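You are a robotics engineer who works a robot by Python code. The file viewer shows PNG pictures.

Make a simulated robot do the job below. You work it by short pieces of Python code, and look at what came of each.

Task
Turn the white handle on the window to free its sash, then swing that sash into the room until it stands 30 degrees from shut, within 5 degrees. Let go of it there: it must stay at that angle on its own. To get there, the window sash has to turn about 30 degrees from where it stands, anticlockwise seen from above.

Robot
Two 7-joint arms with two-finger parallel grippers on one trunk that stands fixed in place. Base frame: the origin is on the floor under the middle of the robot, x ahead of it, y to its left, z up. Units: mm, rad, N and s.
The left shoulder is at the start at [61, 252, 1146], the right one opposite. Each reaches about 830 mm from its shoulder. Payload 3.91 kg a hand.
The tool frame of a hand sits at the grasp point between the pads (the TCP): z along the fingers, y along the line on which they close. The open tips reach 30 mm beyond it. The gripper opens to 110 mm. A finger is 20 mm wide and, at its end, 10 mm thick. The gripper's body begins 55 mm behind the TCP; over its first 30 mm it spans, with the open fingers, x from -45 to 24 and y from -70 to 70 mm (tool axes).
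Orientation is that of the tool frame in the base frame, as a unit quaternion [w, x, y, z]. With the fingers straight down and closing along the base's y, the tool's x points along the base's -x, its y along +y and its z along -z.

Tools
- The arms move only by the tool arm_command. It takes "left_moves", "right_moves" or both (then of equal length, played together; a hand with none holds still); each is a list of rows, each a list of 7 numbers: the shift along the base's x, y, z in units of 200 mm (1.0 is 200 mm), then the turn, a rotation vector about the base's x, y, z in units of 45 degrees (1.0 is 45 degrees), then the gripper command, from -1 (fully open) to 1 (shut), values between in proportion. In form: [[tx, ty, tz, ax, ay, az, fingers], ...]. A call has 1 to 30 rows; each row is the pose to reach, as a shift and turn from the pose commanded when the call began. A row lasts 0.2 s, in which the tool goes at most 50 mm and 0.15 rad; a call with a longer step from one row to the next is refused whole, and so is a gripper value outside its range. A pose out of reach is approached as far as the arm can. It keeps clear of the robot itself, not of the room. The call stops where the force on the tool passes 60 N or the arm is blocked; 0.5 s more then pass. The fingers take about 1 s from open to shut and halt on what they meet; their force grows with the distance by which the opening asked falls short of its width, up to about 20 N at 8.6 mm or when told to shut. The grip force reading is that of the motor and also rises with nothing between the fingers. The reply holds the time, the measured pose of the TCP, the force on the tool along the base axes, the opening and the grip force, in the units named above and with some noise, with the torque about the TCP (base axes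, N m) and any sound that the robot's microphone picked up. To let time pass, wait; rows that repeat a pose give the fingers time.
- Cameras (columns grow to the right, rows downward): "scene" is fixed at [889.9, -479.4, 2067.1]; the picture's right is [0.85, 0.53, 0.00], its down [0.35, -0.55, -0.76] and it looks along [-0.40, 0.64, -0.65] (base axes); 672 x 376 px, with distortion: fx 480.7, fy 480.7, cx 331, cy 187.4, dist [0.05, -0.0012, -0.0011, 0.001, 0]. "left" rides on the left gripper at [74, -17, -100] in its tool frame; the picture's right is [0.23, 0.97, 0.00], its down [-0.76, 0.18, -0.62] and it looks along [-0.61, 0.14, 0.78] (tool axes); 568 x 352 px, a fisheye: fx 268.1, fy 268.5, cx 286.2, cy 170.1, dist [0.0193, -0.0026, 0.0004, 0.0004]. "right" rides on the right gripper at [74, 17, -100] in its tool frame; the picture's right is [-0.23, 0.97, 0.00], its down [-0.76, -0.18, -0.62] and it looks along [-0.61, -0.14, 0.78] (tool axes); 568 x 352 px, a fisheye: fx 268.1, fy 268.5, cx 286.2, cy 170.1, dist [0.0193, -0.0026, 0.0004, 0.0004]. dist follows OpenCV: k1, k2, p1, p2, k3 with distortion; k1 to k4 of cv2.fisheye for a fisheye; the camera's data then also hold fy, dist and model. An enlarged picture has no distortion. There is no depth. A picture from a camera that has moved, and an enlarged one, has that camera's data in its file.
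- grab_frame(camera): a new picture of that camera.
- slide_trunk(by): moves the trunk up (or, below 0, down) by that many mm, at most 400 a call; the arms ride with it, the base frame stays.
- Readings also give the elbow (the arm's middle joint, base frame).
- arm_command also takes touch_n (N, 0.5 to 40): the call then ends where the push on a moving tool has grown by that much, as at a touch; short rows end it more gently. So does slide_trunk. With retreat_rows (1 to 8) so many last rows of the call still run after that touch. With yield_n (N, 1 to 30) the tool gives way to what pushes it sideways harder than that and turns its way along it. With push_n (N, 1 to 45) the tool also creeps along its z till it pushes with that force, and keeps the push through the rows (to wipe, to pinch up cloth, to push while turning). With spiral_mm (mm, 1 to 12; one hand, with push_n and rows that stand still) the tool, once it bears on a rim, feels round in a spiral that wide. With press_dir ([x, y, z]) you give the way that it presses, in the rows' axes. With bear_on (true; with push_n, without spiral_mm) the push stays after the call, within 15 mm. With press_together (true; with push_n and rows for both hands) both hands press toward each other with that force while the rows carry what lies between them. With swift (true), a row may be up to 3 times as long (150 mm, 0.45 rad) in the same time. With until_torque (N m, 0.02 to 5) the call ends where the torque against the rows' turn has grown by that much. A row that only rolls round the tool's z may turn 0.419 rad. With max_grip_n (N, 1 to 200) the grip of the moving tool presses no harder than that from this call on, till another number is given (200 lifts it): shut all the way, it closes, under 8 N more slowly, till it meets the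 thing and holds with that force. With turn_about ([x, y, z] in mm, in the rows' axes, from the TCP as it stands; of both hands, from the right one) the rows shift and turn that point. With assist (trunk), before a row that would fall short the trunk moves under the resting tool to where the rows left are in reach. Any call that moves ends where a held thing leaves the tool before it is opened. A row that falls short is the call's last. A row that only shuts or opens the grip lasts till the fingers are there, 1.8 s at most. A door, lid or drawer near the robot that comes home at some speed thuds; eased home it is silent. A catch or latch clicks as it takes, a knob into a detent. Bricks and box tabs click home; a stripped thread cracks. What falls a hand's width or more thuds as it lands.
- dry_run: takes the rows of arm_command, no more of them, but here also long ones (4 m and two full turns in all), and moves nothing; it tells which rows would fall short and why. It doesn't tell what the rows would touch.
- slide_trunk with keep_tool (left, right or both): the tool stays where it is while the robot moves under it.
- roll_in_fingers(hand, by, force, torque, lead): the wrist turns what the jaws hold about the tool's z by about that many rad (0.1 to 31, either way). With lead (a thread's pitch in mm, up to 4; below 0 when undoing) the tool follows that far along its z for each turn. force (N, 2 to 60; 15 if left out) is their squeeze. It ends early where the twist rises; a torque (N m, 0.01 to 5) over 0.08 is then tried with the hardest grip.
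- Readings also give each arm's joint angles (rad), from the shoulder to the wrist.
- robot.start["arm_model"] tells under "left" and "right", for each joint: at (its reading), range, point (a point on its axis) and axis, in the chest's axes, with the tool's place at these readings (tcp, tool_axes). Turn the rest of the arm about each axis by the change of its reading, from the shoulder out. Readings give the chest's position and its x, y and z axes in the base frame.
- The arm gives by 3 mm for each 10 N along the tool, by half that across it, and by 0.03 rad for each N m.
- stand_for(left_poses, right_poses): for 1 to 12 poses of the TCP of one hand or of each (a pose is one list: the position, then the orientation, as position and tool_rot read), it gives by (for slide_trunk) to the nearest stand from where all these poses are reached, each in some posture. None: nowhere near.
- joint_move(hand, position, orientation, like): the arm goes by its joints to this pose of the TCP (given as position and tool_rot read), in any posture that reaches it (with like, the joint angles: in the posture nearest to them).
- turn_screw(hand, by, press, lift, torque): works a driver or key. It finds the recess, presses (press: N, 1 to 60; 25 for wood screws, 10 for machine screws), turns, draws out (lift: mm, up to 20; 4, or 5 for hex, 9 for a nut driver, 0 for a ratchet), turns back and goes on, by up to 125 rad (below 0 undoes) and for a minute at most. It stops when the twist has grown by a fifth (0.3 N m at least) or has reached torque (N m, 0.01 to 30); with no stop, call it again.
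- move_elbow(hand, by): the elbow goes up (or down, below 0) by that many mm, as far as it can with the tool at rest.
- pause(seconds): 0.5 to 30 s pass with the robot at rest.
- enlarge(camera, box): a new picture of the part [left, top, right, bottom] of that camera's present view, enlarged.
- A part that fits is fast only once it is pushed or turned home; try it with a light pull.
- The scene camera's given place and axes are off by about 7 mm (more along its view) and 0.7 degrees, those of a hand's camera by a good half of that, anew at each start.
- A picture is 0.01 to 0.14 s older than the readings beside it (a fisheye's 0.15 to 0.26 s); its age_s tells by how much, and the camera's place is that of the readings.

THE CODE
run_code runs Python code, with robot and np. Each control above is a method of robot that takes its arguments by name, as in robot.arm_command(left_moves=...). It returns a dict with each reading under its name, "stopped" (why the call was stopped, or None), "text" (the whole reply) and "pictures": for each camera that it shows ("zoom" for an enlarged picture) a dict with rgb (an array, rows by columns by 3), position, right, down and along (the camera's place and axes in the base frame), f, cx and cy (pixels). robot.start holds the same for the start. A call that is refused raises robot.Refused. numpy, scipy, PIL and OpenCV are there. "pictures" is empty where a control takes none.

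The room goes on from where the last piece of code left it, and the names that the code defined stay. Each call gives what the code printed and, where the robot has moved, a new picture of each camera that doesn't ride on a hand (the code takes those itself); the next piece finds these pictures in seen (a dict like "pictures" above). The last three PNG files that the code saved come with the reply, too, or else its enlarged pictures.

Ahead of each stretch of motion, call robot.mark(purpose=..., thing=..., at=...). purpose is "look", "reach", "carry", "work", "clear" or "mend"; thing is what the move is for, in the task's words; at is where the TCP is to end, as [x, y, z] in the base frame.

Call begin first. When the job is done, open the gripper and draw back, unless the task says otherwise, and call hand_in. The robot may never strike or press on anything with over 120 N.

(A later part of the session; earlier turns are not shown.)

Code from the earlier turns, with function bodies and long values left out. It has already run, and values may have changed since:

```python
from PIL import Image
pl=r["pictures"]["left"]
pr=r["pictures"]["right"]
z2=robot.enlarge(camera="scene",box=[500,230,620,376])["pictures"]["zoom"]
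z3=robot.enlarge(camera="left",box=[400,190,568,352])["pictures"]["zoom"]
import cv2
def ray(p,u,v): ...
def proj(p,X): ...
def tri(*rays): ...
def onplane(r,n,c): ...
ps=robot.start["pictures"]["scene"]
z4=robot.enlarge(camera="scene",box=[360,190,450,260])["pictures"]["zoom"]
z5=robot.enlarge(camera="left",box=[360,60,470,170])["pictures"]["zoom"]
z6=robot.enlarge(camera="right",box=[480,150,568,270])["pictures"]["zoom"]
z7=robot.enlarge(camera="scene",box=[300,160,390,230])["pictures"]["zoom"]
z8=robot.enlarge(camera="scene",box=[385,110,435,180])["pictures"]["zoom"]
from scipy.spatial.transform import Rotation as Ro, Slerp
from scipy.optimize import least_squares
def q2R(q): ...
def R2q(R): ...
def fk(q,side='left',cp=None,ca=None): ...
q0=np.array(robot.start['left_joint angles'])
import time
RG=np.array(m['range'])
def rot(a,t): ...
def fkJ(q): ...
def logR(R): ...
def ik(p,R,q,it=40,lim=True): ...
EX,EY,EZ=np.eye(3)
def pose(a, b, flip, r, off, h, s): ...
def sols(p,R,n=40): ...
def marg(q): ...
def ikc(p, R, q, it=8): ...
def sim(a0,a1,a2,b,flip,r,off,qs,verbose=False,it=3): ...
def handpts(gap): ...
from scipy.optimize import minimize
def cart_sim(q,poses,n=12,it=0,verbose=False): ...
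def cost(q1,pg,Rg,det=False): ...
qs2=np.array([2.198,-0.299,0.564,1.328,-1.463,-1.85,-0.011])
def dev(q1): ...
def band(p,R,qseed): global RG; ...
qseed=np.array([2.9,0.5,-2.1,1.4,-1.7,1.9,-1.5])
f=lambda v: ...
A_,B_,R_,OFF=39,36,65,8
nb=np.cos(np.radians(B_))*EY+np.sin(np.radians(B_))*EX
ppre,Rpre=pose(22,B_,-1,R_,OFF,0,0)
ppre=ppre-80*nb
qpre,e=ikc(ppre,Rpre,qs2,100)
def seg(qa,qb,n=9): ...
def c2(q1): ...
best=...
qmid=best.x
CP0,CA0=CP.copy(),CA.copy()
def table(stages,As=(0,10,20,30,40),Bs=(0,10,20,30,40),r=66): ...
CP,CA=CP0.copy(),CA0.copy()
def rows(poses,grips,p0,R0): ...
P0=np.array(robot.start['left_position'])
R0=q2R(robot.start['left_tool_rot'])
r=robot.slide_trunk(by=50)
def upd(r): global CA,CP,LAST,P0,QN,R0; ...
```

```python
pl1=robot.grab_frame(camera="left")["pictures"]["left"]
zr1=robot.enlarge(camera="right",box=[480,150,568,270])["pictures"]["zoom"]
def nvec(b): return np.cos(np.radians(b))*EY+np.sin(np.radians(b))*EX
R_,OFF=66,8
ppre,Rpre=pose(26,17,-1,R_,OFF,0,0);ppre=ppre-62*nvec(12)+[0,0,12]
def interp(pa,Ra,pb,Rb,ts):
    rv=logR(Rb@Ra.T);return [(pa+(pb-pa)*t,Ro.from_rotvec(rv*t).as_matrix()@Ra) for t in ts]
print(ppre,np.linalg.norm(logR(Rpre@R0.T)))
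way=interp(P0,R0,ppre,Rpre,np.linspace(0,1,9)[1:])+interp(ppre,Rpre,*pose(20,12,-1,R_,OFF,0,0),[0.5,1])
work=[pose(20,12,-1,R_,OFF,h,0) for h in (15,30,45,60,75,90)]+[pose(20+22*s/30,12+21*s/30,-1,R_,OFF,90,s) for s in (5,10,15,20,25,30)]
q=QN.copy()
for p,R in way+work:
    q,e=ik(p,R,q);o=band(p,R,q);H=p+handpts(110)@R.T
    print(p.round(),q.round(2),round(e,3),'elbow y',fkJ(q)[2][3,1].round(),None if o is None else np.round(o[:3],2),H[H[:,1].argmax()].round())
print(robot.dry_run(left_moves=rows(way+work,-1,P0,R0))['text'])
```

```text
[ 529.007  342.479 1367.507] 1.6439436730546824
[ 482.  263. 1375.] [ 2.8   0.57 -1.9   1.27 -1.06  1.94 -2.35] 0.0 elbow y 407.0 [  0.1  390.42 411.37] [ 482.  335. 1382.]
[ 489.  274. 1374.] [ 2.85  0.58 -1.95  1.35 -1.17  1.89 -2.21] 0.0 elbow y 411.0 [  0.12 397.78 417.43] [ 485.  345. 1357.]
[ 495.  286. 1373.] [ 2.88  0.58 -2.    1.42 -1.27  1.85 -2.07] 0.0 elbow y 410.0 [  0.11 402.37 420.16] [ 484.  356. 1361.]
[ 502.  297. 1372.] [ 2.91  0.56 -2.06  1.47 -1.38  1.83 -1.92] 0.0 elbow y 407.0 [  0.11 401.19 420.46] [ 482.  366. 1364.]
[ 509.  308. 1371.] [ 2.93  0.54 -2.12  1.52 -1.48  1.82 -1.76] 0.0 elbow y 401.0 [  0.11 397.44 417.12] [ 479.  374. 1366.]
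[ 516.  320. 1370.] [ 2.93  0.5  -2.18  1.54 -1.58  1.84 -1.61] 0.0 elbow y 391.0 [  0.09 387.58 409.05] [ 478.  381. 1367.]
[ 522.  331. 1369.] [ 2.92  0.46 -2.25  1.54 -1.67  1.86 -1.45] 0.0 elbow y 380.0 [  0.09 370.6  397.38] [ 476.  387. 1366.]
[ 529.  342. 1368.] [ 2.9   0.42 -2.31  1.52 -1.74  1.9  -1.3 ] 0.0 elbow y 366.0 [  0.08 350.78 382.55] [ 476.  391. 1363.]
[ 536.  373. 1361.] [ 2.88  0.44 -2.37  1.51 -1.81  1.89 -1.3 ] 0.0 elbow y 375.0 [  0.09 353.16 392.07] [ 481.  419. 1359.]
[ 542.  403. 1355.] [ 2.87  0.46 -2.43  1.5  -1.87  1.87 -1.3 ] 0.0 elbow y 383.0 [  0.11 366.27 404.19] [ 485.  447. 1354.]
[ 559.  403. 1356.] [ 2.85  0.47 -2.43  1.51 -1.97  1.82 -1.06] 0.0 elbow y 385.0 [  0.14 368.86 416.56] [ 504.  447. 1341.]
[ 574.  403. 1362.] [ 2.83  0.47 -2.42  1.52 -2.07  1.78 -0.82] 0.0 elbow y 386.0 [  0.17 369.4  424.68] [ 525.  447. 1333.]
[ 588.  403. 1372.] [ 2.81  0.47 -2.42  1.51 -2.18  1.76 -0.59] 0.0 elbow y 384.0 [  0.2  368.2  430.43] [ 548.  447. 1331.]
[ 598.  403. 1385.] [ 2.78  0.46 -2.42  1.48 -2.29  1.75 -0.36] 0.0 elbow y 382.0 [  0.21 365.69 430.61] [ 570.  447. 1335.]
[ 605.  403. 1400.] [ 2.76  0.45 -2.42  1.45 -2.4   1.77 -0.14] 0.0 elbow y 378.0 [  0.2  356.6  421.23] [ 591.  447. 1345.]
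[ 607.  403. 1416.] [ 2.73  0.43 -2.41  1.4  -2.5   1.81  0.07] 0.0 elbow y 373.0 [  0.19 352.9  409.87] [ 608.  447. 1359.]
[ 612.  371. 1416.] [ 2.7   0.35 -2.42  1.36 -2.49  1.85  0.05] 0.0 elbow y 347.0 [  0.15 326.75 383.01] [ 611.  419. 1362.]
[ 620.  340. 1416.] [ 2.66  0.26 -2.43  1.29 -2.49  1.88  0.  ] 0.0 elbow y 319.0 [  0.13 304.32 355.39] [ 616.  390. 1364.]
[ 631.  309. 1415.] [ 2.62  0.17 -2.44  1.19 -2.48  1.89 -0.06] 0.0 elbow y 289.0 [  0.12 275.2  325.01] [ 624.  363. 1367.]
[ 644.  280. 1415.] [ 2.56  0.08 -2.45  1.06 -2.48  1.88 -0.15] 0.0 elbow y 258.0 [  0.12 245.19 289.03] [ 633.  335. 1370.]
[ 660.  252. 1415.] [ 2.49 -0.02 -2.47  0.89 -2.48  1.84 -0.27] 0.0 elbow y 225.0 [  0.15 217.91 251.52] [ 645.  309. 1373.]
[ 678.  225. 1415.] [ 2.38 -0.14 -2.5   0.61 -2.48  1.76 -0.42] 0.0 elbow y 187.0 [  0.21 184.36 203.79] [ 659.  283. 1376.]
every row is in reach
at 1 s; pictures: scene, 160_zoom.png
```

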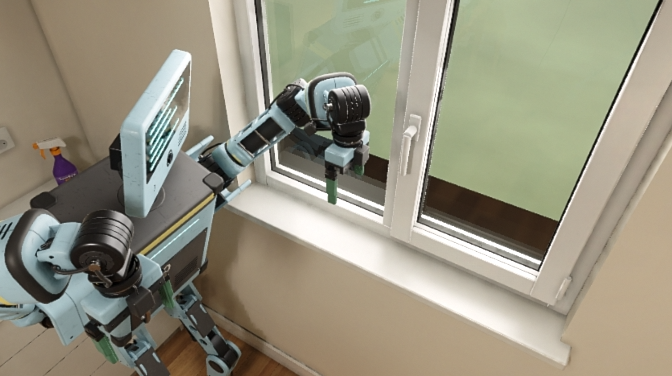

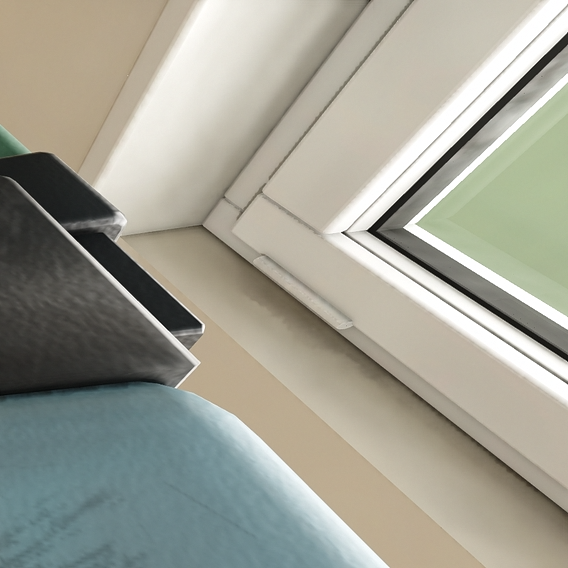

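```python
def ease(n,k=2):
    v=np.array([min(1,(i+1)/(k+1),(n-i)/(k+1)) for i in range(n)]);return np.cumsum(v)/v.sum()
ts=ease(14);rv=logR(Rpre@R0.T)
L=[(P0+(ppre-P0)*np.array([t,t**1.7,t]),Ro.from_rotvec(rv*t).as_matrix()@R0) for t in ts]
G50=0.09
rw=rows(L,G50,P0,R0)
d=robot.dry_run(left_moves=rw)['text'];print(d)
if d.startswith('every'):
    robot.mark(purpose="reach",thing="white handle on the window",at=[float(v) for v in ppre])
    r=robot.arm_command(left_moves=rw);upd(r);print(r['text'])
    print(P0-ppre,logR(R0@Rpre.T))
    time.sleep(0.3)
    pl2=robot.grab_frame(camera="left")["pictures"]["left"]
    im=np.array(Image.fromarray(pl2['rgb']).resize((1136,704),Image.LANCZOS))
    for X in ([544,410,1418],[544,410,1300],[544,410,1352]):
        u=proj(pl2,X)*2+0.5;cv2.circle(im,(int(u[0]),int(u[1])),3,(255,0,0),-1)
    Image.fromarray(im).save('l2.png')
    z10=robot.enlarge(camera="scene",box=[350,100,470,220])["pictures"]["zoom"];Image.fromarray(z10['rgb']).save('s2.png')
```

```text
every row is in reach
time_s: 4.5
left_position: [526.9, 343.2, 1370.1]
left_tool_rot: [0.428, -0.505, 0.68, 0.315]
left_contact_force: [-0.5, 0.1, 0.7]
left_torque: [0.0, 0.02, -0.01]
left_finger_gap: 49.8
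left_grip_force: 0.0
left_joint angles: [2.861, 0.442, -2.25, 1.515, -1.796, 1.948, -1.312]
left_elbow: [237.6, 372.6, 1446.2]
right_position: [370.1, -252.6, 1372.4]
right_tool_rot: [0.001, -0.001, 1.0, 0.0]
right_contact_force: [-0.7, -0.4, -0.3]
right_torque: [-0.02, 0.01, 0.01]
right_finger_gap: 110.2
right_grip_force: 0.0
right_joint angles: [0.122, 2.548, 0.77, 1.613, 2.56, -1.765, 0.656]
right_elbow: [124.9, -422.5, 1482.0]
left joints allow a turn about the tool's z of: [1.571, -4.189]
trunk travel left (down, up): [-459.0, 55.0]
chest position: [24.0, -0.4, 1209.5]
chest axes: [[0.9443, 0.0, -0.3291], [0.0, 1.0, 0.0], [0.3291, 0.0, 0.9443]]
[-2.107  0.721  2.593] [ 0.002 -0.005  0.001]
at 4 s; pictures: scene, l2.png, s2.png
```

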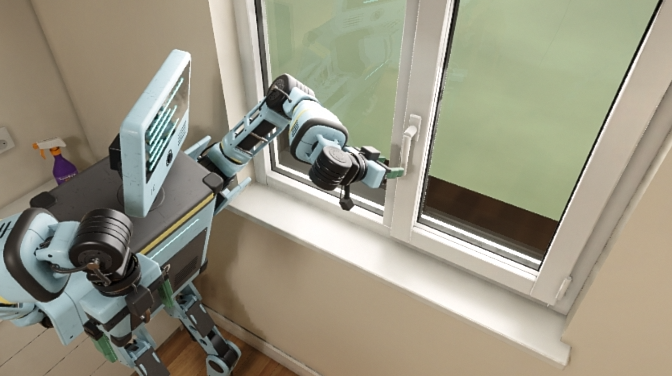

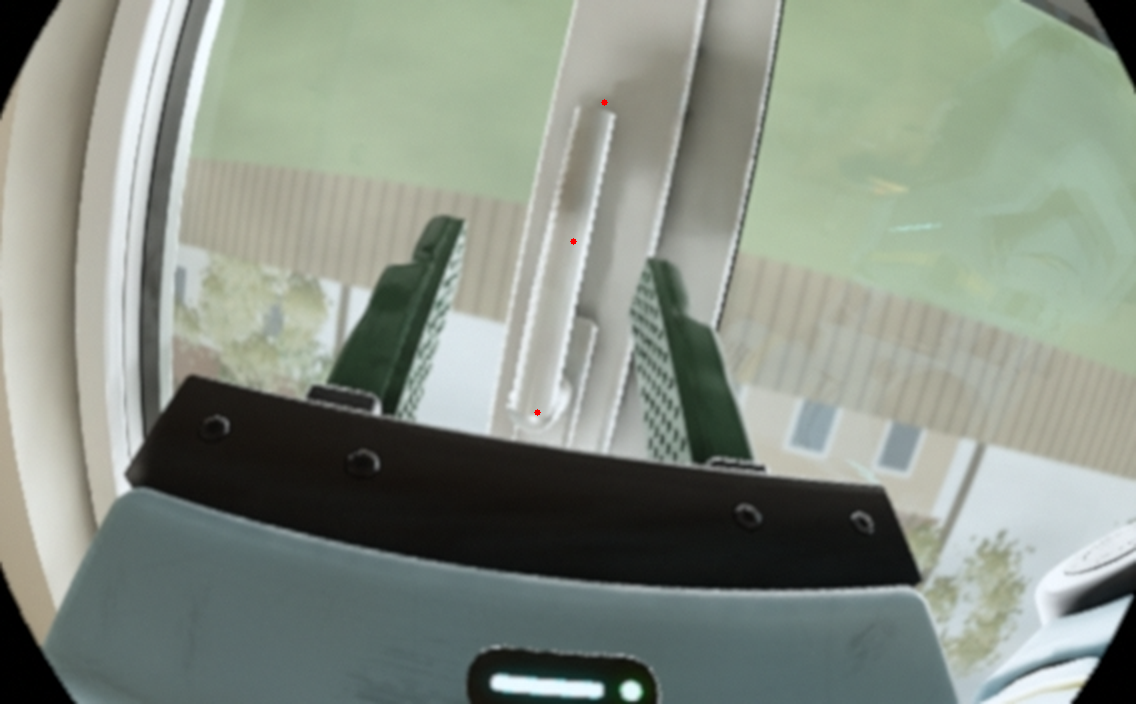

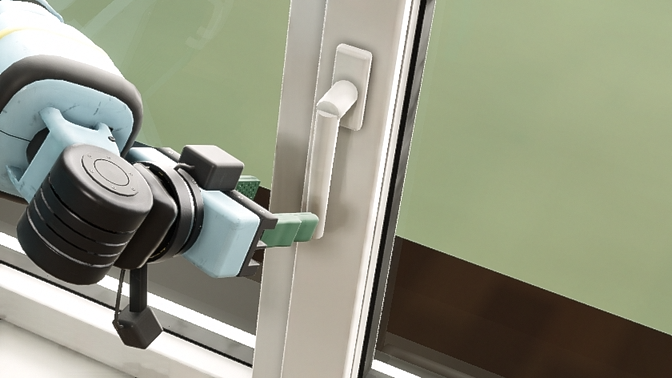

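```python
PRE=(P0.copy(),R0.copy())
z11=robot.enlarge(camera="left",box=[190,40,380,230])["pictures"]["zoom"]
print({k:v for k,v in z11.items() if k!='rgb'})
im=np.array(Image.fromarray(z11['rgb']).resize((1136,1136),Image.LANCZOS))
for s in(-1,1):
    for x in(-10,10):
        for y in (24.9,34.9):
            u=proj(z11,P0+R0@[x,s*y,30]);print(s,x,y,u*2+0.5);u=u*2+0.5;cv2.circle(im,(int(u[0]),int(u[1])),2,(255,0,0),-1)
Image.fromarray(im).save('z11.png')
z12=robot.enlarge(camera="scene",box=[360,140,420,190])["pictures"]["zoom"]
im=np.array(Image.fromarray(z12['rgb']).resize((1344,756),Image.LANCZOS))
for s in(-1,1):
    for x in(-10,10):
        for y in (24.9,34.9):
            u=proj(z12,P0+R0@[x,s*y,30]);print(s,x,y,u*2+0.5);u=u*2+0.5;cv2.circle(im,(int(u[0]),int(u[1])),2,(255,0,0),-1)
Image.fromarray(im).save('z12.png');print(z12['f'],z7['f'],z8['f'])
Image.fromarray(z8['rgb'][:,200:480]).resize((840,1134),Image.LANCZOS).save('z8.png')
```

```text
{'position': array([ 507.8,  219.9, 1346.8]), 'right': array([-0.959,  0.19 , -0.209]), 'down': array([-0.241, -0.167,  0.956]), 'along': array([0.147, 0.968, 0.206]), 'f': 708.8, 'cx': 287.7, 'cy': 394.3, 'age_s': 0.2}
-1 -10 24.9 [332.549 617.93 ]
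-1 -10 34.9 [239.173 599.633]
-1 10 24.9 [357.351 449.855]
-1 10 34.9 [256.087 428.267]
1 -10 24.9 [773.082 704.249]
1 -10 34.9 [856.927 720.677]
1 10 24.9 [832.916 551.242]
1 10 34.9 [923.023 570.452]
-1 -10 24.9 [874.784 384.317]
-1 -10 34.9 [922.542 414.246]
-1 10 24.9 [826.11  497.219]
-1 10 34.9 [873.309 527.524]
1 -10 24.9 [643.984 239.685]
1 -10 34.9 [599.003 211.497]
1 10 24.9 [597.965 350.739]
1 10 34.9 [553.493 322.186]
3630.2 2591.8 2600.7
at 4 s; pictures: z11.png, z12.png, z8.png
```

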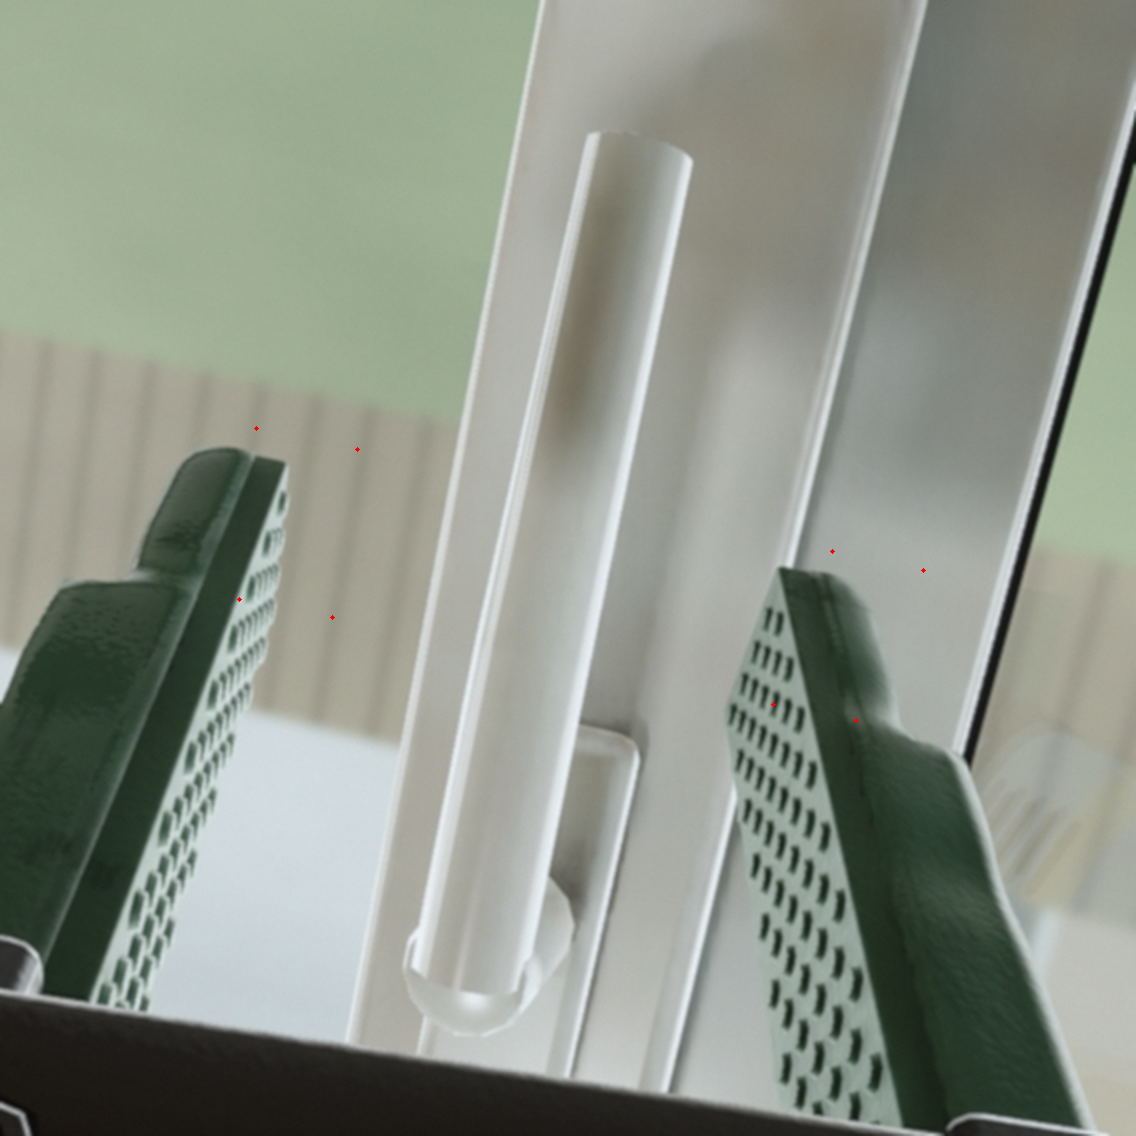

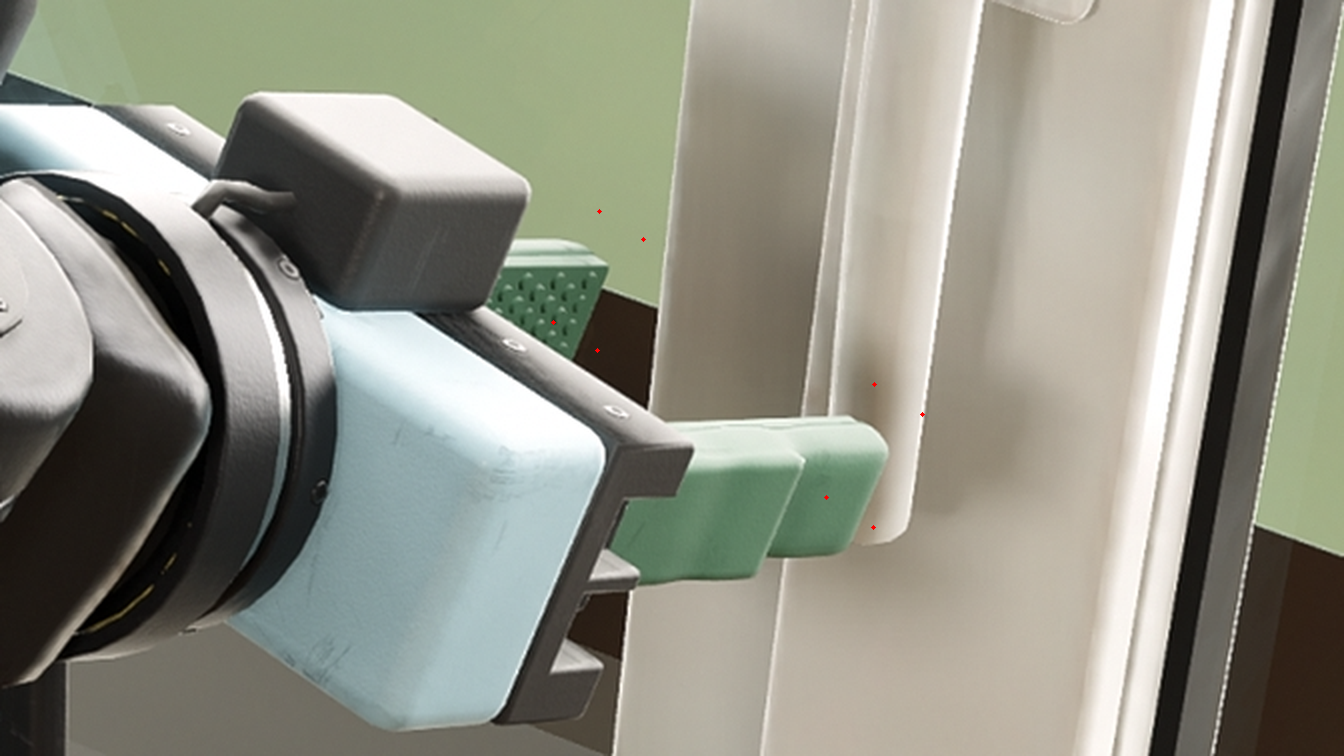

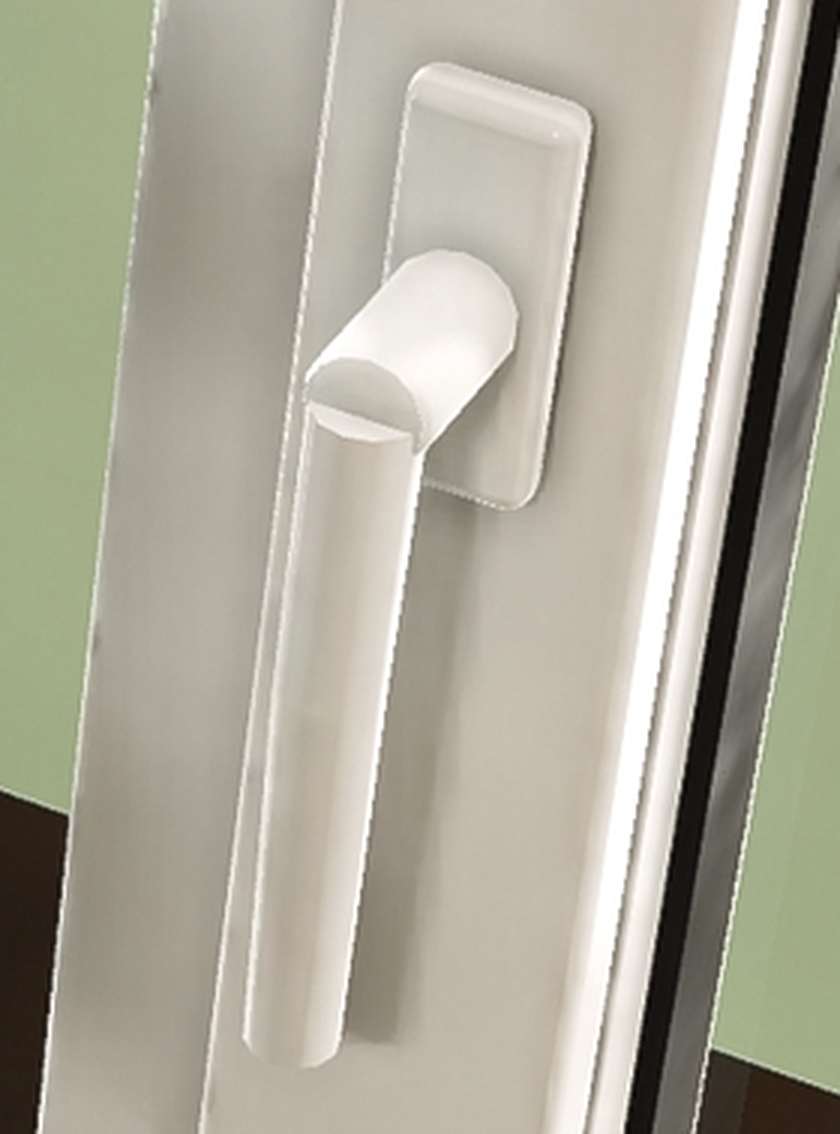

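```python
h2=lambda u,v:((u-0.5)/2,(v-0.5)/2)
ST=robot.start
TL0=(np.array(ST['left_position']),q2R(ST['left_tool_rot']));TR0=(np.array(ST['right_position']),q2R(ST['right_tool_rot']))
def corr(p,c):
    M=np.array([p['right'],p['down'],p['along']]).T;M2=M@Ro.from_rotvec(c[3:]).as_matrix()
    o=dict(p);o['position']=p['position']+M@c[:3];o['right'],o['down'],o['along']=M2.T;return o
names=dict(px=544,py=455,pz=1418,yaw=0,so=45,L=118,xl=-30,xj=30,zb=1027,zj=1085,xr=432,xj2=372,hx=433,hy=-3,hz0=1063,hz1=1140,ft=30,fw=10,pt=10,mx=-67,my=20,mz=1038,gy=35)
keys=list(names)
def unpack(x): return x[:6],x[6:12],x[12:18],dict(zip(keys,x[18:]))
def resid(x,show=False):
    cs,cl,cr,w=unpack(x);Rw=rot(EZ,np.radians(w['yaw']))
    W=lambda a,b,z:np.array([w['px'],w['py'],0])+Rw@[a,b,z]
    F=lambda T,sx,y:T[0]+T[1]@[sx*w['fw'],y,w['ft']]
    top=W(0,-w['so'],w['pz']);tip=W(0,-w['so'],w['pz']-w['L'])
    O=[(z11,cl,F(PRE,1,-24.9),h2(288,463),1.5),(z11,cl,F(PRE,-1,-24.9),h2(272,622),5),(z11,cl,F(PRE,1,24.9),h2(780,568),1.5),(z11,cl,F(PRE,-1,24.9),h2(726,713),2),
       (pl,cl,F(TL0,1,-54.9),h2(361,203),1),(pl,cl,F(TL0,-1,-54.9),h2(362,265),1.5),(pl,cl,F(TL0,1,54.9),h2(745,280),1),(pl,cl,F(TL0,-1,54.9),h2(720,330),1),(z5,cl,F(TL0,1,54.9),(45,422),3),
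       (pr,cr,F(TR0,1,-55.1),h2(378,278),1),(pr,cr,F(TR0,-1,-55.1),h2(403,325),1),(pr,cr,F(TR0,1,55.1),h2(776,193),1),(pr,cr,F(TR0,-1,55.1),h2(778,260),1.5),
       (z12,cs,F(PRE,-1,24.9),h2(609,265),2.5),(z12,cs,F(PRE,-1,-24.9),h2(848,416),3),(z7,cs,F(TL0,1,54.9),(379,150),2),(z7,cs,F(TL0,-1,54.9),(417,166),2),
       (z11,cl,top,h2(470,973),2),(z11,cl,tip,h2(639.5,148.5),2),(z8,cs,top,(319.8,138.5),1),(z8,cs,tip,(297.2,347.3),1.5),(z3,cl,tip,(160,62),6),
       (z8,cs,W(0,-w['pt'],w['pz']),(352.3,103.3),1.5),(z11,cl,W(0,-w['pt'],w['pz']),h2(521,922),3),
       (z4,cs,W(w['xl'],0,w['zb']),(259,245),2),(z5,cl,W(w['xl'],0,w['zb']),(168,252),4),(z4,cs,W(w['xj'],0,w['zb']),(357,285),2),(z5,cl,W(w['xj'],0,w['zb']),(105,373),4),
       (z4,cs,W(w['xj'],0,w['zj']),(372,211),3),(z5,cl,W(w['xj'],0,w['zj']),(146,440),5),(z4,cs,W(w['mx'],w['my'],w['mz']),(217,181),2),(z5,cl,W(w['mx'],w['my'],w['mz']),(274,187),4)]
    for X,a,b,c in ((W(w['hx'],w['hy'],w['hz1']),(404,124),(414,372),(348,324)),(W(w['hx'],w['hy'],w['hz0']),(378,176),(312,298),(259,259)),(W(w['xr'],0,w['zb']),(368,194),(281,266),(232,231)),
                    (W(w['xj2'],0,w['zb']),(306,167),(316,229),(261,193)),(W(w['xj2'],0,w['zj']),(323,122),(388,276),(325,235))):
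        O+=[(z2,cs,X,a,2),(z6,cr,X,b,3),(zr1,cr,X,c,3)]
    r=[]
    for p,c,X,uv,s in O:
        e=(proj(corr(p,c),X)-uv)/s;r+=list(e)
        if show: print(np.round(X),e.round(1))
    r+=list(cs/[4,4,7,.007,.007,.007])+list(cl/[2.5,2.5,4,.004,.004,.004])+list(cr/[2.5,2.5,4,.004,.004,.004])
    r+=[(w['ft']-30)/1.5,(w['fw']-10)/0.7,(w['xl']+w['xj'])/2,w['gy']-35,(w['xr']-w['xj2']-w['xj']+w['xl'])/1]
    return np.array(r)
x0=np.r_[np.zeros(18),[names[k] for k in keys]]
sol=least_squares(resid,x0,x_scale='jac');cs,cl,cr,w=unpack(sol.x);resid(sol.x,True)
sd=np.sqrt(np.diag(np.linalg.inv(sol.jac.T@sol.jac)))
print(cs,cl,cr,sol.cost);print({k:(round(float(v),1),round(float(s),1)) for (k,v),s in zip(w.items(),sd[18:])})
c11=corr(z11,cl)
print('lever width',np.linalg.norm(onplane(ray(c11,*h2(586,137)),EY,w['py']-w['so'])-onplane(ray(c11,*h2(693,160)),EY,w['py']-w['so'])))
```

```text
[ 557.  356. 1349.] [ 3.5 -2.3]
[ 559.  364. 1366.] [ 0.8 -0.4]
[ 509.  371. 1349.] [ 1.2 -3.7]
[ 512.  379. 1366.] [ 1.1 -2.2]
[ 466.  196. 1301.] [-2.4  3.8]
[ 485.  196. 1301.] [-2.1  1.4]
[ 466.  306. 1301.] [-2.1  3.3]
[ 485.  306. 1301.] [-1.5  3.5]
[ 466.  306. 1301.] [-1.3  4.1]
[ 360. -307. 1295.] [ 0.1 -1. ]
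[ 379. -307. 1295.] [0.4 1.5]
[ 360. -197. 1295.] [-0.5  0.5]
[ 379. -197. 1295.] [-0.4 -1.4]
[ 512.  379. 1366.] [0.6 0.4]
[ 559.  364. 1366.] [-0.8 -0.6]
[ 466.  306. 1301.] [1.5 1.5]
[ 485.  306. 1301.] [0.7 0.8]
[ 543.  418. 1419.] [-0.6 -0.4]
[ 543.  418. 1302.] [-1.  -0.6]
[ 543.  418. 1419.] [ 0.8 -0.3]
[ 543.  418. 1302.] [-1.9 -0.9]
[ 543.  418. 1302.] [ 0.3 -0.2]
[ 543.  450. 1419.] [-0.7 -0.3]
[ 543.  450. 1419.] [-0.1 -0.8]
[ 514.  461. 1026.] [-0.4 -0.4]
[ 514.  461. 1026.] [ 0.  -0.6]
[ 573.  461. 1026.] [0.4 0.6]
[ 573.  461. 1026.] [ 0.1 -0.4]
[ 573.  461. 1086.] [-0.7 -0.8]
[ 573.  461. 1086.] [0.6 0.3]
[ 477.  481. 1039.] [ 0.3 -0.3]
[ 477.  481. 1039.] [-0.4 -0.4]
[ 977.  459. 1143.] [ 0.1 -1. ]
[ 977.  459. 1143.] [-1.6  0.6]
[ 977.  459. 1143.] [0.2 0.2]
[ 977.  459. 1063.] [-0.1 -0.5]
[ 977.  459. 1063.] [-0.5 -0.3]
[ 977.  459. 1063.] [ 0.7 -0.5]
[ 976.  466. 1026.] [-0.2 -0.6]
[ 976.  466. 1026.] [-0.5  0.1]
[ 976.  466. 1026.] [ 0.7 -0.3]
[ 916.  465. 1026.] [ 0.  -0.1]
[ 916.  465. 1026.] [-0.3 -0.3]
[ 916.  465. 1026.] [ 1.2 -0.3]
[ 916.  465. 1086.] [-0.3  3.6]
[ 916.  465. 1086.] [-0.1  0.8]
[ 916.  465. 1086.] [1.2 0.3]
[ 3.306  0.391  3.394  0.004  0.001 -0.002] [ 5.604  1.336  1.019  0.005 -0.003  0.004] [-1.406  0.06   5.14   0.     0.007  0.001] 90.37230232761641
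{'px': (542.4, 0.5), 'py': (461.0, 2.1), 'pz': (1418.7, 0.6), 'yaw': (0.7, 0.3), 'so': (43.3, 2.0), 'L': (116.7, 0.8), 'xl': (-28.9, 0.9), 'xj': (31.0, 0.9), 'zb': (1026.4, 3.0), 'zj': (1086.0, 2.8), 'xr': (434.1, 2.8), 'xj2': (373.9, 2.4), 'hx': (434.4, 2.8), 'hy': (-6.6, 2.8), 'hz0': (1063.0, 3.7), 'hz1': (1143.5, 3.2), 'ft': (28.2, 0.8), 'fw': (9.5, 0.2), 'pt': (10.8, 2.1), 'mx': (-65.5, 1.3), 'my': (20.9, 2.7), 'mz': (1038.9, 4.0), 'gy': (35.0, 1.0)}
lever width 14.701421738091748
at 4 s; pictures: none, as the robot has not moved
```

```python
def camavg(cam,n=12):
    L=[robot.grab_frame(camera=cam) for _ in range(n)]
    X=np.array([l['pictures'][cam]['position'] for l in L]);M=np.array([[l['pictures'][cam][k] for k in('right','down','along')] for l in L])
    return X,M,L
X,M,L_=camavg('left');print(L_[0].keys(),L_[0]['text']);print(X.mean(0),X.std(0),M.mean(0),M.std(0)*1000)
print(R0.T@(X.mean(0)-P0),M.mean(0)@R0)
print(TL0[1].T@(pl['position']-TL0[0]),np.array([pl[k] for k in('right','down','along')])@TL0[1])
print(TR0[1].T@(pr['position']-TR0[0]),np.array([pr[k] for k in('right','down','along')])@TR0[1])
print(pl1['position'],zr1['position'],fkJ(QN)[0],ppre,P0)
```

```text
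dict_keys(['stopped', 'text', 'taken', 'pictures']) taken
[ 507.8  219.9 1346.8] [0. 0. 0.] [[-0.959  0.19  -0.209]
 [-0.241 -0.167  0.956]
 [ 0.147  0.967  0.206]] [[0. 0. 0.]
 [0. 0. 0.]
 [0. 0. 0.]]
[  74.781  -17.566 -101.044] [[ 0.227  0.974  0.001]
 [-0.761  0.179 -0.623]
 [-0.607  0.141  0.782]]
[ 77.168 -16.254 -99.   ] [[ 0.229  0.973  0.001]
 [-0.761  0.18  -0.623]
 [-0.607  0.143  0.782]]
[  73.699   16.699 -100.581] [[-0.228  0.974 -0.001]
 [-0.763 -0.179 -0.622]
 [-0.606 -0.141  0.783]]
[ 401.2  234.8 1477. ] [ 298.1 -236.3 1472.5] [ 527.789  342.087 1370.214] [ 529.007  342.479 1367.507] [ 526.9  343.2 1370.1]
at 4 s; pictures: none, as the robot has not moved
```

```python
def mount(y):
    p=np.array([74,y,-100.]);az=np.array([-74,-y,0.]);az/=np.linalg.norm(az);al=az*0.6232+EZ*0.7821;rt=np.array([-y,74,0.]);rt/=np.linalg.norm(rt)
    return p,np.array([rt,np.cross(al,rt),al]).T
ML,MR=mount(-17),mount(17)
def toolfrom(p,Mt):
    M=np.array([p['right'],p['down'],p['along']]).T;R=Ro.from_matrix(M@Mt[1].T).as_matrix();return p['position']-R@Mt[0],R
def avgT(a,b): return (a[0]+b[0])/2,Ro.from_rotvec(logR(b[1]@a[1].T)/2).as_matrix()@a[1]
def pert(T,d): return T[0]+d[:3],Ro.from_rotvec(d[3:]).as_matrix()@T[1]
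def atT(p,T,Mt):
    o=dict(p);o['position']=T[0]+T[1]@Mt[0];o['right'],o['down'],o['along']=(T[1]@Mt[1]).T;return o
Tb=[avgT(TL0,toolfrom(pl,ML)),avgT(PRE,toolfrom(z11,ML)),avgT(TR0,toolfrom(pr,MR)),avgT((np.array([370,-253,1372.8]),q2R([0,0,1,0])),toolfrom(zr1,MR))]
NK=len(keys)
def resid2(x,show=False):
    cs,cl,cr,w=unpack(x);Rw=rot(EZ,np.radians(w['yaw']));D=x[18+NK:].reshape(-1,6);A,B,C,E=[pert(T,d) for T,d in zip(Tb,D)]
    W=lambda a,b,z:np.array([w['px'],w['py'],0])+Rw@[a,b,z]
    F=lambda T,sx,y:T[0]+T[1]@[sx*w['fw'],y,w['ft']]
    Z11=atT(z11,B,ML);PL=atT(pl,A,ML);Z5=atT(z5,A,ML);Z3=atT(z3,A,ML);PR=atT(pr,C,MR);Z6=atT(z6,C,MR);ZR=atT(zr1,E,MR)
    top=W(0,-w['so'],w['pz']);tip=W(0,-w['so'],w['pz']-w['L'])
    O=[(Z11,cl,F(B,1,-24.9),h2(288,463),1.5),(Z11,cl,F(B,-1,-24.9),h2(272,622),5),(Z11,cl,F(B,1,24.9),h2(780,568),1.5),(Z11,cl,F(B,-1,24.9),h2(726,713),2),
       (PL,cl,F(A,1,-54.9),h2(361,203),1),(PL,cl,F(A,-1,-54.9),h2(362,265),1.5),(PL,cl,F(A,1,54.9),h2(745,280),1),(PL,cl,F(A,-1,54.9),h2(720,330),1),(Z5,cl,F(A,1,54.9),(45,422),3),
       (PR,cr,F(C,1,-55.1),h2(378,278),1),(PR,cr,F(C,-1,-55.1),h2(403,325),1),(PR,cr,F(C,1,55.1),h2(776,193),1),(PR,cr,F(C,-1,55.1),h2(778,260),1.5),
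       (z12,cs,F(B,-1,24.9),h2(609,265),2.5),(z12,cs,F(B,-1,-24.9),h2(848,416),3),(z7,cs,F(A,1,54.9),(379,150),2),(z7,cs,F(A,-1,54.9),(417,166),2),
       (Z11,cl,top,h2(470,973),2),(Z11,cl,tip,h2(639.5,148.5),2),(z8,cs,top,(319.8,138.5),1),(z8,cs,tip,(297.2,347.3),1.5),(Z3,cl,tip,(160,62),6),
       (z8,cs,W(0,-w['pt'],w['pz']),(352.3,103.3),1.5),(Z11,cl,W(0,-w['pt'],w['pz']),h2(521,922),3),
       (z4,cs,W(w['xl'],0,w['zb']),(259,245),2),(Z5,cl,W(w['xl'],0,w['zb']),(168,252),4),(z4,cs,W(w['xj'],0,w['zb']),(357,285),2),(Z5,cl,W(w['xj'],0,w['zb']),(105,373),4),
       (z4,cs,W(w['xj'],0,w['zj']),(372,211),6),(Z5,cl,W(w['xj'],0,w['zj']),(146,440),8),(z4,cs,W(w['mx'],w['my'],w['mz']),(217,181),2),(Z5,cl,W(w['mx'],w['my'],w['mz']),(274,187),4)]
    for X,a,b,c,s in ((W(w['hx'],w['hy'],w['hz1']),(404,124),(414,372),(348,324),2),(W(w['hx'],w['hy'],w['hz0']),(378,176),(312,298),(259,259),2),(W(w['xr'],0,w['zb']),(368,194),(281,266),(232,231),2),
                    (W(w['xj2'],0,w['zb']),(306,167),(316,229),(261,193),2),(W(w['xj2'],0,w['zj']),(321,128),(388,276),(325,235),5)):
        O+=[(z2,cs,X,a,s),(Z6,cr,X,b,3),(ZR,cr,X,c,3)]
    r=[]
    for p,c,X,uv,s in O:
        e=(proj(corr(p,c),X)-uv)/s;r+=list(e)
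    if show: print(np.round(r,1))
    r+=list(cs/[4,4,7,.007,.007,.007])+list(cl/[2.5,2.5,4,.004,.004,.004])+list(cr/[2.5,2.5,4,.004,.004,.004])+list((D/[.9,.9,.9,.0015,.0015,.0015]).ravel())
    r+=[(w['ft']-30)/1.5,(w['fw']-10)/0.7,(w['xl']+w['xj'])/2,w['gy']-35,(w['xr']-w['xj2']-w['xj']+w['xl'])/1]
    return np.array(r)
sol=least_squares(resid2,np.r_[x0,np.zeros(24)],x_scale='jac');cs,cl,cr,w=unpack(sol.x);resid2(sol.x,True)
sd=np.sqrt(np.diag(np.linalg.inv(sol.jac.T@sol.jac)))
print(cs,cl,cr,sol.cost);print({k:(round(float(v),1),round(float(s),1)) for (k,v),s in zip(w.items(),sd[18:])})
D=sol.x[18+NK:].reshape(-1,6);print(D);Bt=pert(Tb[1],D[1]);print(Bt[0],logR(Bt[1]@Rpre.T))
c11=corr(atT(z11,Bt,ML),cl)
for a,b,y in (((586,137),(693,160),w['py']-w['so']),((413,962),(528,983),w['py']-w['so']),((541,0),(910,70),w['py']+2)):
    print('width',onplane(ray(c11,*h2(*a)),EY,y),onplane(ray(c11,*h2(*b)),EY,y))
```

```text
[ 1.   0.7  0.   0.5 -1.  -0.5 -0.6  0.3  0.2  0.1 -0.6 -0.8 -0.   0.1
  0.4  0.5  1.5 -0.  -0.  -1.2  0.4  1.4 -0.3  0.6 -0.3 -1.2  1.1  0.9
 -0.4 -0.3  0.2  0.7 -0.5 -0.  -0.5 -0.1 -0.1 -0.2  0.8 -0.1 -1.6 -0.6
  0.1 -0.4 -0.3 -0.2 -0.4 -0.7  0.  -0.6 -0.  -0.4  0.3  0.4 -0.2 -0.5
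 -0.5 -0.1  0.1 -0.2  0.3 -0.2 -0.3 -0.4  0.1 -0.6 -0.8  0.6 -0.4  0.2
 -0.1 -0.1  0.2 -0.4  0.4 -0.5 -0.4  0.1  0.   0.1  0.1 -0.1  0.1  0.5
  0.3 -0.2  0.7 -0.   0.2  0.7 -0.1  0.4 -0.   0.2]
[1.504 0.775 1.686 0.004 0.002 0.001] [ 5.723 -0.096  0.169  0.005  0.    -0.002] [-1.111  0.     5.438 -0.     0.002  0.002] 19.621830251407363
{'px': (542.6, 0.9), 'py': (461.4, 2.5), 'pz': (1417.5, 1.1), 'yaw': (0.2, 0.3), 'so': (43.0, 2.3), 'L': (117.2, 0.8), 'xl': (-29.4, 1.0), 'xj': (30.2, 1.0), 'zb': (1024.7, 3.3), 'zj': (1082.8, 3.3), 'xr': (434.3, 2.9), 'xj2': (374.6, 2.6), 'hx': (435.0, 2.8), 'hy': (-5.0, 2.9), 'hz0': (1060.7, 3.9), 'hz1': (1141.2, 3.5), 'ft': (28.7, 1.0), 'fw': (9.5, 0.2), 'pt': (10.3, 2.5), 'mx': (-66.7, 1.4), 'my': (20.8, 2.8), 'mz': (1036.8, 4.3), 'gy': (35.0, 1.0)}
[[-0.481  0.142  0.076 -0.     0.     0.   ]
 [ 0.358 -0.231 -0.17  -0.     0.    -0.   ]
 [ 0.182 -0.154  0.013 -0.    -0.    -0.001]
 [-0.126  0.206  0.129  0.    -0.     0.001]]
[ 527.27   342.285 1369.81 ] [ 0.002 -0.006  0.001]
width [ 550.132  418.484 1300.189] [ 535.379  418.484 1300.65 ]
width [ 551.295  418.484 1418.173] [ 533.571  418.484 1416.585]
width [ 572.774  463.435 1270.642] [ 512.371  463.435 1271.915]
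at 4 s; pictures: none, as the robot has not moved
```

```python
PIV=np.array([542.6,418.2,1417.5]);HNG=np.array([977.6,457.5,0.])
PC,RC=Bt   # best estimate of the present pose
pg,Rg=pose(20,12,-1,R_,OFF,0,0)
L=interp(PC,RC,pg,Rg,ease(5,1))+[(pg,Rg)]
rw=rows(L,[G50]*5+[1],PC,RC)
d=robot.dry_run(left_moves=rw)['text'];print(d)
if d.startswith('every'):
    robot.mark(purpose="reach",thing="white handle on the window",at=[float(v) for v in pg])
    r=robot.arm_command(left_moves=rw);upd(r);PC,RC=pg,Rg
    def rep(r):
        print({k:r[k] for k in r if k.startswith('left_') or k in('stopped','time_s','chest position') or 'sound' in k or 'hear' in k})
        print('off plan',P0-PC,logR(R0@RC.T))
    print(r['text']);rep(r)
    def shots(box=[350,100,470,220]):
        time.sleep(0.3)
        p=robot.grab_frame(camera="left")["pictures"]["left"];Image.fromarray(p['rgb']).resize((1136,704),Image.LANCZOS).save('l.png')
        z=robot.enlarge(camera="scene",box=box)["pictures"]["zoom"];Image.fromarray(z['rgb']).resize((1344,756),Image.LANCZOS).save('s.png');return p,z
    pl3,z13=shots()
```

```text
every row is in reach
time_s: 6.6
left_position: [541.3, 411.7, 1353.6]
left_tool_rot: [0.445, -0.514, 0.637, 0.363]
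left_contact_force: [0.7, 1.0, 0.5]
left_torque: [-0.02, -0.05, -0.01]
left_finger_gap: 16.8
left_grip_force: 20.0
left_joint angles: [2.798, 0.534, -2.314, 1.496, -1.983, 1.943, -1.34]
left_elbow: [244.5, 402.4, 1421.2]
right_position: [370.0, -252.7, 1372.4]
right_tool_rot: [0.001, -0.001, 1.0, 0.0]
right_contact_force: [-0.2, -0.5, -0.1]
right_torque: [-0.02, 0.0, 0.03]
right_finger_gap: 110.2
right_grip_force: 0.1
right_joint angles: [0.119, 2.548, 0.768, 1.614, 2.559, -1.761, 0.656]
right_elbow: [125.8, -421.8, 1480.8]
left joints allow a turn about the tool's z of: [1.571, -4.363]
trunk travel left (down, up): [-459.0, 55.0]
chest position: [23.7, -0.2, 1209.8]
chest axes: [[0.9452, 0.0, -0.3264], [0.0, 1.0, 0.0], [0.3264, 0.0, 0.9452]]
{'stopped': None, 'time_s': 6.6, 'left_position': [541.3, 411.7, 1353.6], 'left_tool_rot': [0.445, -0.514, 0.637, 0.363], 'left_contact_force': [0.7, 1.0, 0.5], 'left_torque': [-0.02, -0.05, -0.01], 'left_finger_gap': 16.8, 'left_grip_force': 20.0, 'left_joint angles': [2.798, 0.534, -2.314, 1.496, -1.983, 1.943, -1.34], 'left_elbow': [244.5, 402.4, 1421.2], 'chest position': [23.7, -0.2, 1209.8]}
off plan [ 0.263  0.853 -0.636] [0.003 0.005 0.   ]
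at 7 s; pictures: scene, l.png, s.png
```

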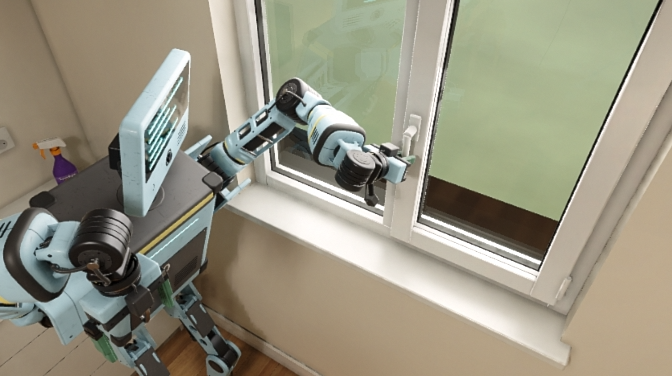

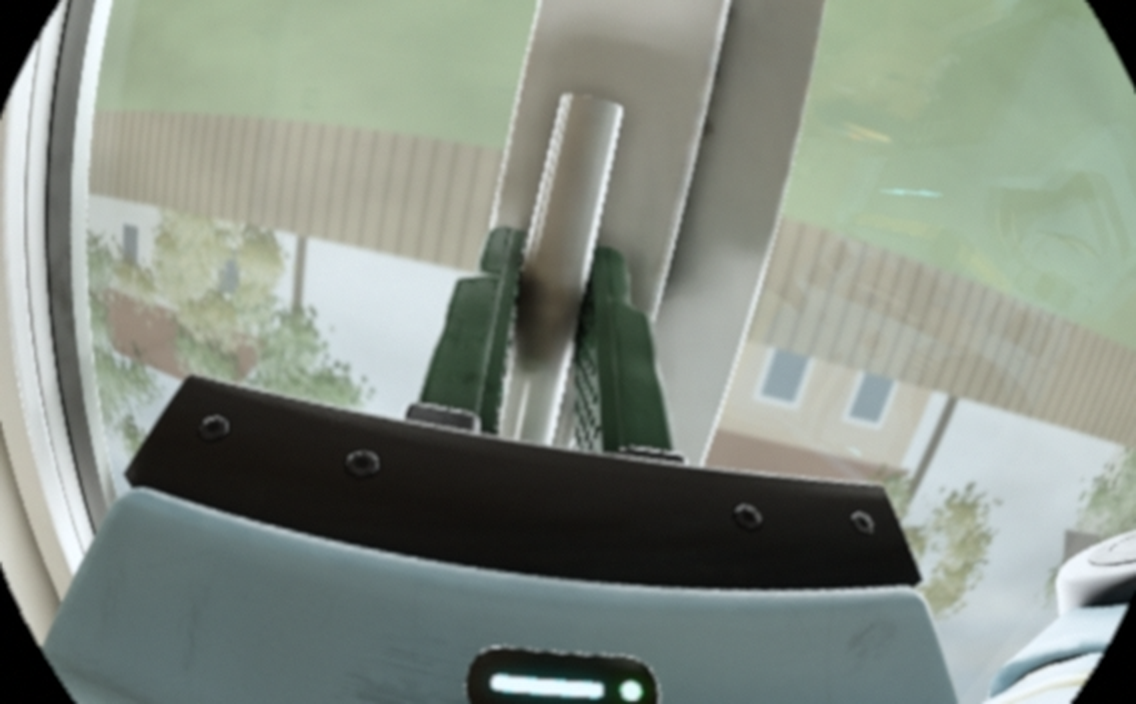

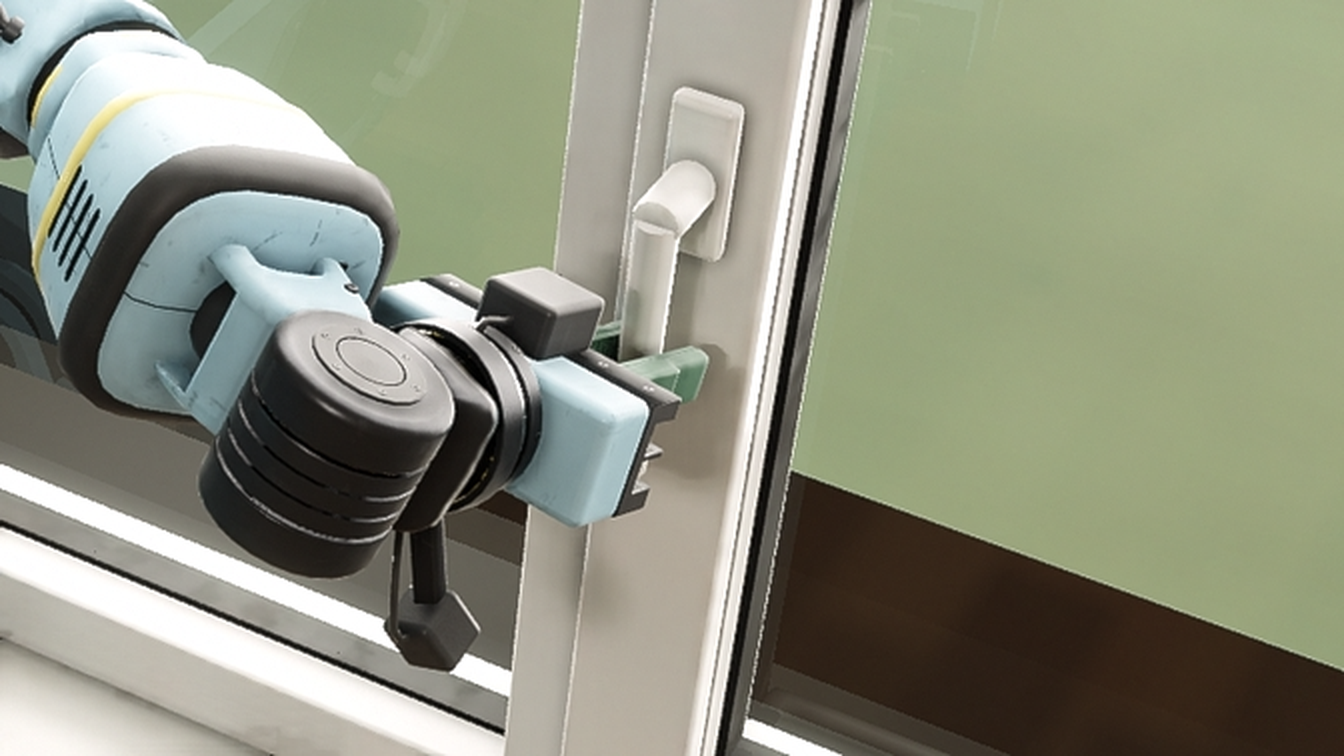

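```python
hs=90*ease(14,1)
L=[pose(20-6*np.sin(np.pi*h/90),12,-1,R_,OFF,h,0) for h in hs]
q=QN.copy()
for p,R in L[1::2]:
    q,e=ik(p,R,q);print(np.round(band(p,R,q)[:3],2),end=' ')
rw=rows(L,1,PC,RC)
d=robot.dry_run(left_moves=rw)['text'];print(d)
if d.startswith('every'):
    robot.mark(purpose="work",thing="turn the white handle on the window",at=[float(v) for v in L[-1][0]])
    r=robot.arm_command(left_moves=rw,touch_n=28);upd(r)
    PC,RC=L[-1] if r['stopped'] is None else (P0,R0)
    print(r['text']);print('off plan',P0-L[-1][0],logR(R0@L[-1][1].T))
    pl4,z14=shots([360,85,480,205])
```

```text
[  0.14 373.18 417.68] [  0.16 369.9  421.03] [  0.16 365.67 421.4 ] [  0.17 362.81 420.85] [  0.18 357.12 421.18] [  0.18 359.81 416.65] [  0.19 362.9  414.47] every row is in reach
time_s: 8.0
left_position: [540.7, 410.7, 1354.0]
left_tool_rot: [0.488, -0.537, 0.595, 0.345]
left_contact_force: [-7.8, -1.4, 3.1]
left_torque: [0.06, 0.43, 0.08]
left_finger_gap: 19.1
left_grip_force: 19.9
left_joint angles: [2.787, 0.534, -2.318, 1.52, -2.039, 1.95, -1.211]
left_elbow: [244.9, 404.4, 1419.3]
right_position: [367.6, -252.8, 1373.6]
right_tool_rot: [0.002, -0.001, 1.0, 0.002]
right_contact_force: [0.2, -0.4, 0.3]
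right_torque: [0.0, 0.0, 0.0]
right_finger_gap: 110.2
right_grip_force: 0.2
right_joint angles: [0.119, 2.548, 0.768, 1.614, 2.559, -1.761, 0.656]
right_elbow: [125.8, -421.8, 1480.8]
left joints allow a turn about the tool's z of: [1.745, -4.189]
trunk travel left (down, up): [-460.0, 55.0]
chest position: [20.9, -0.9, 1208.8]
chest axes: [[0.9458, 0.0001, -0.3248], [0.0, 1.0, 0.0003], [0.3248, -0.0003, 0.9458]]
stopped in row 3 (left hand): the force on the tool changed by as much as was asked; the commanded pose now lies on the row's line, as far along as the tool got
off plan [-65.164  -0.147 -61.937] [0.007 1.448 0.046]
at 8 s; pictures: scene, l.png, s.png
```

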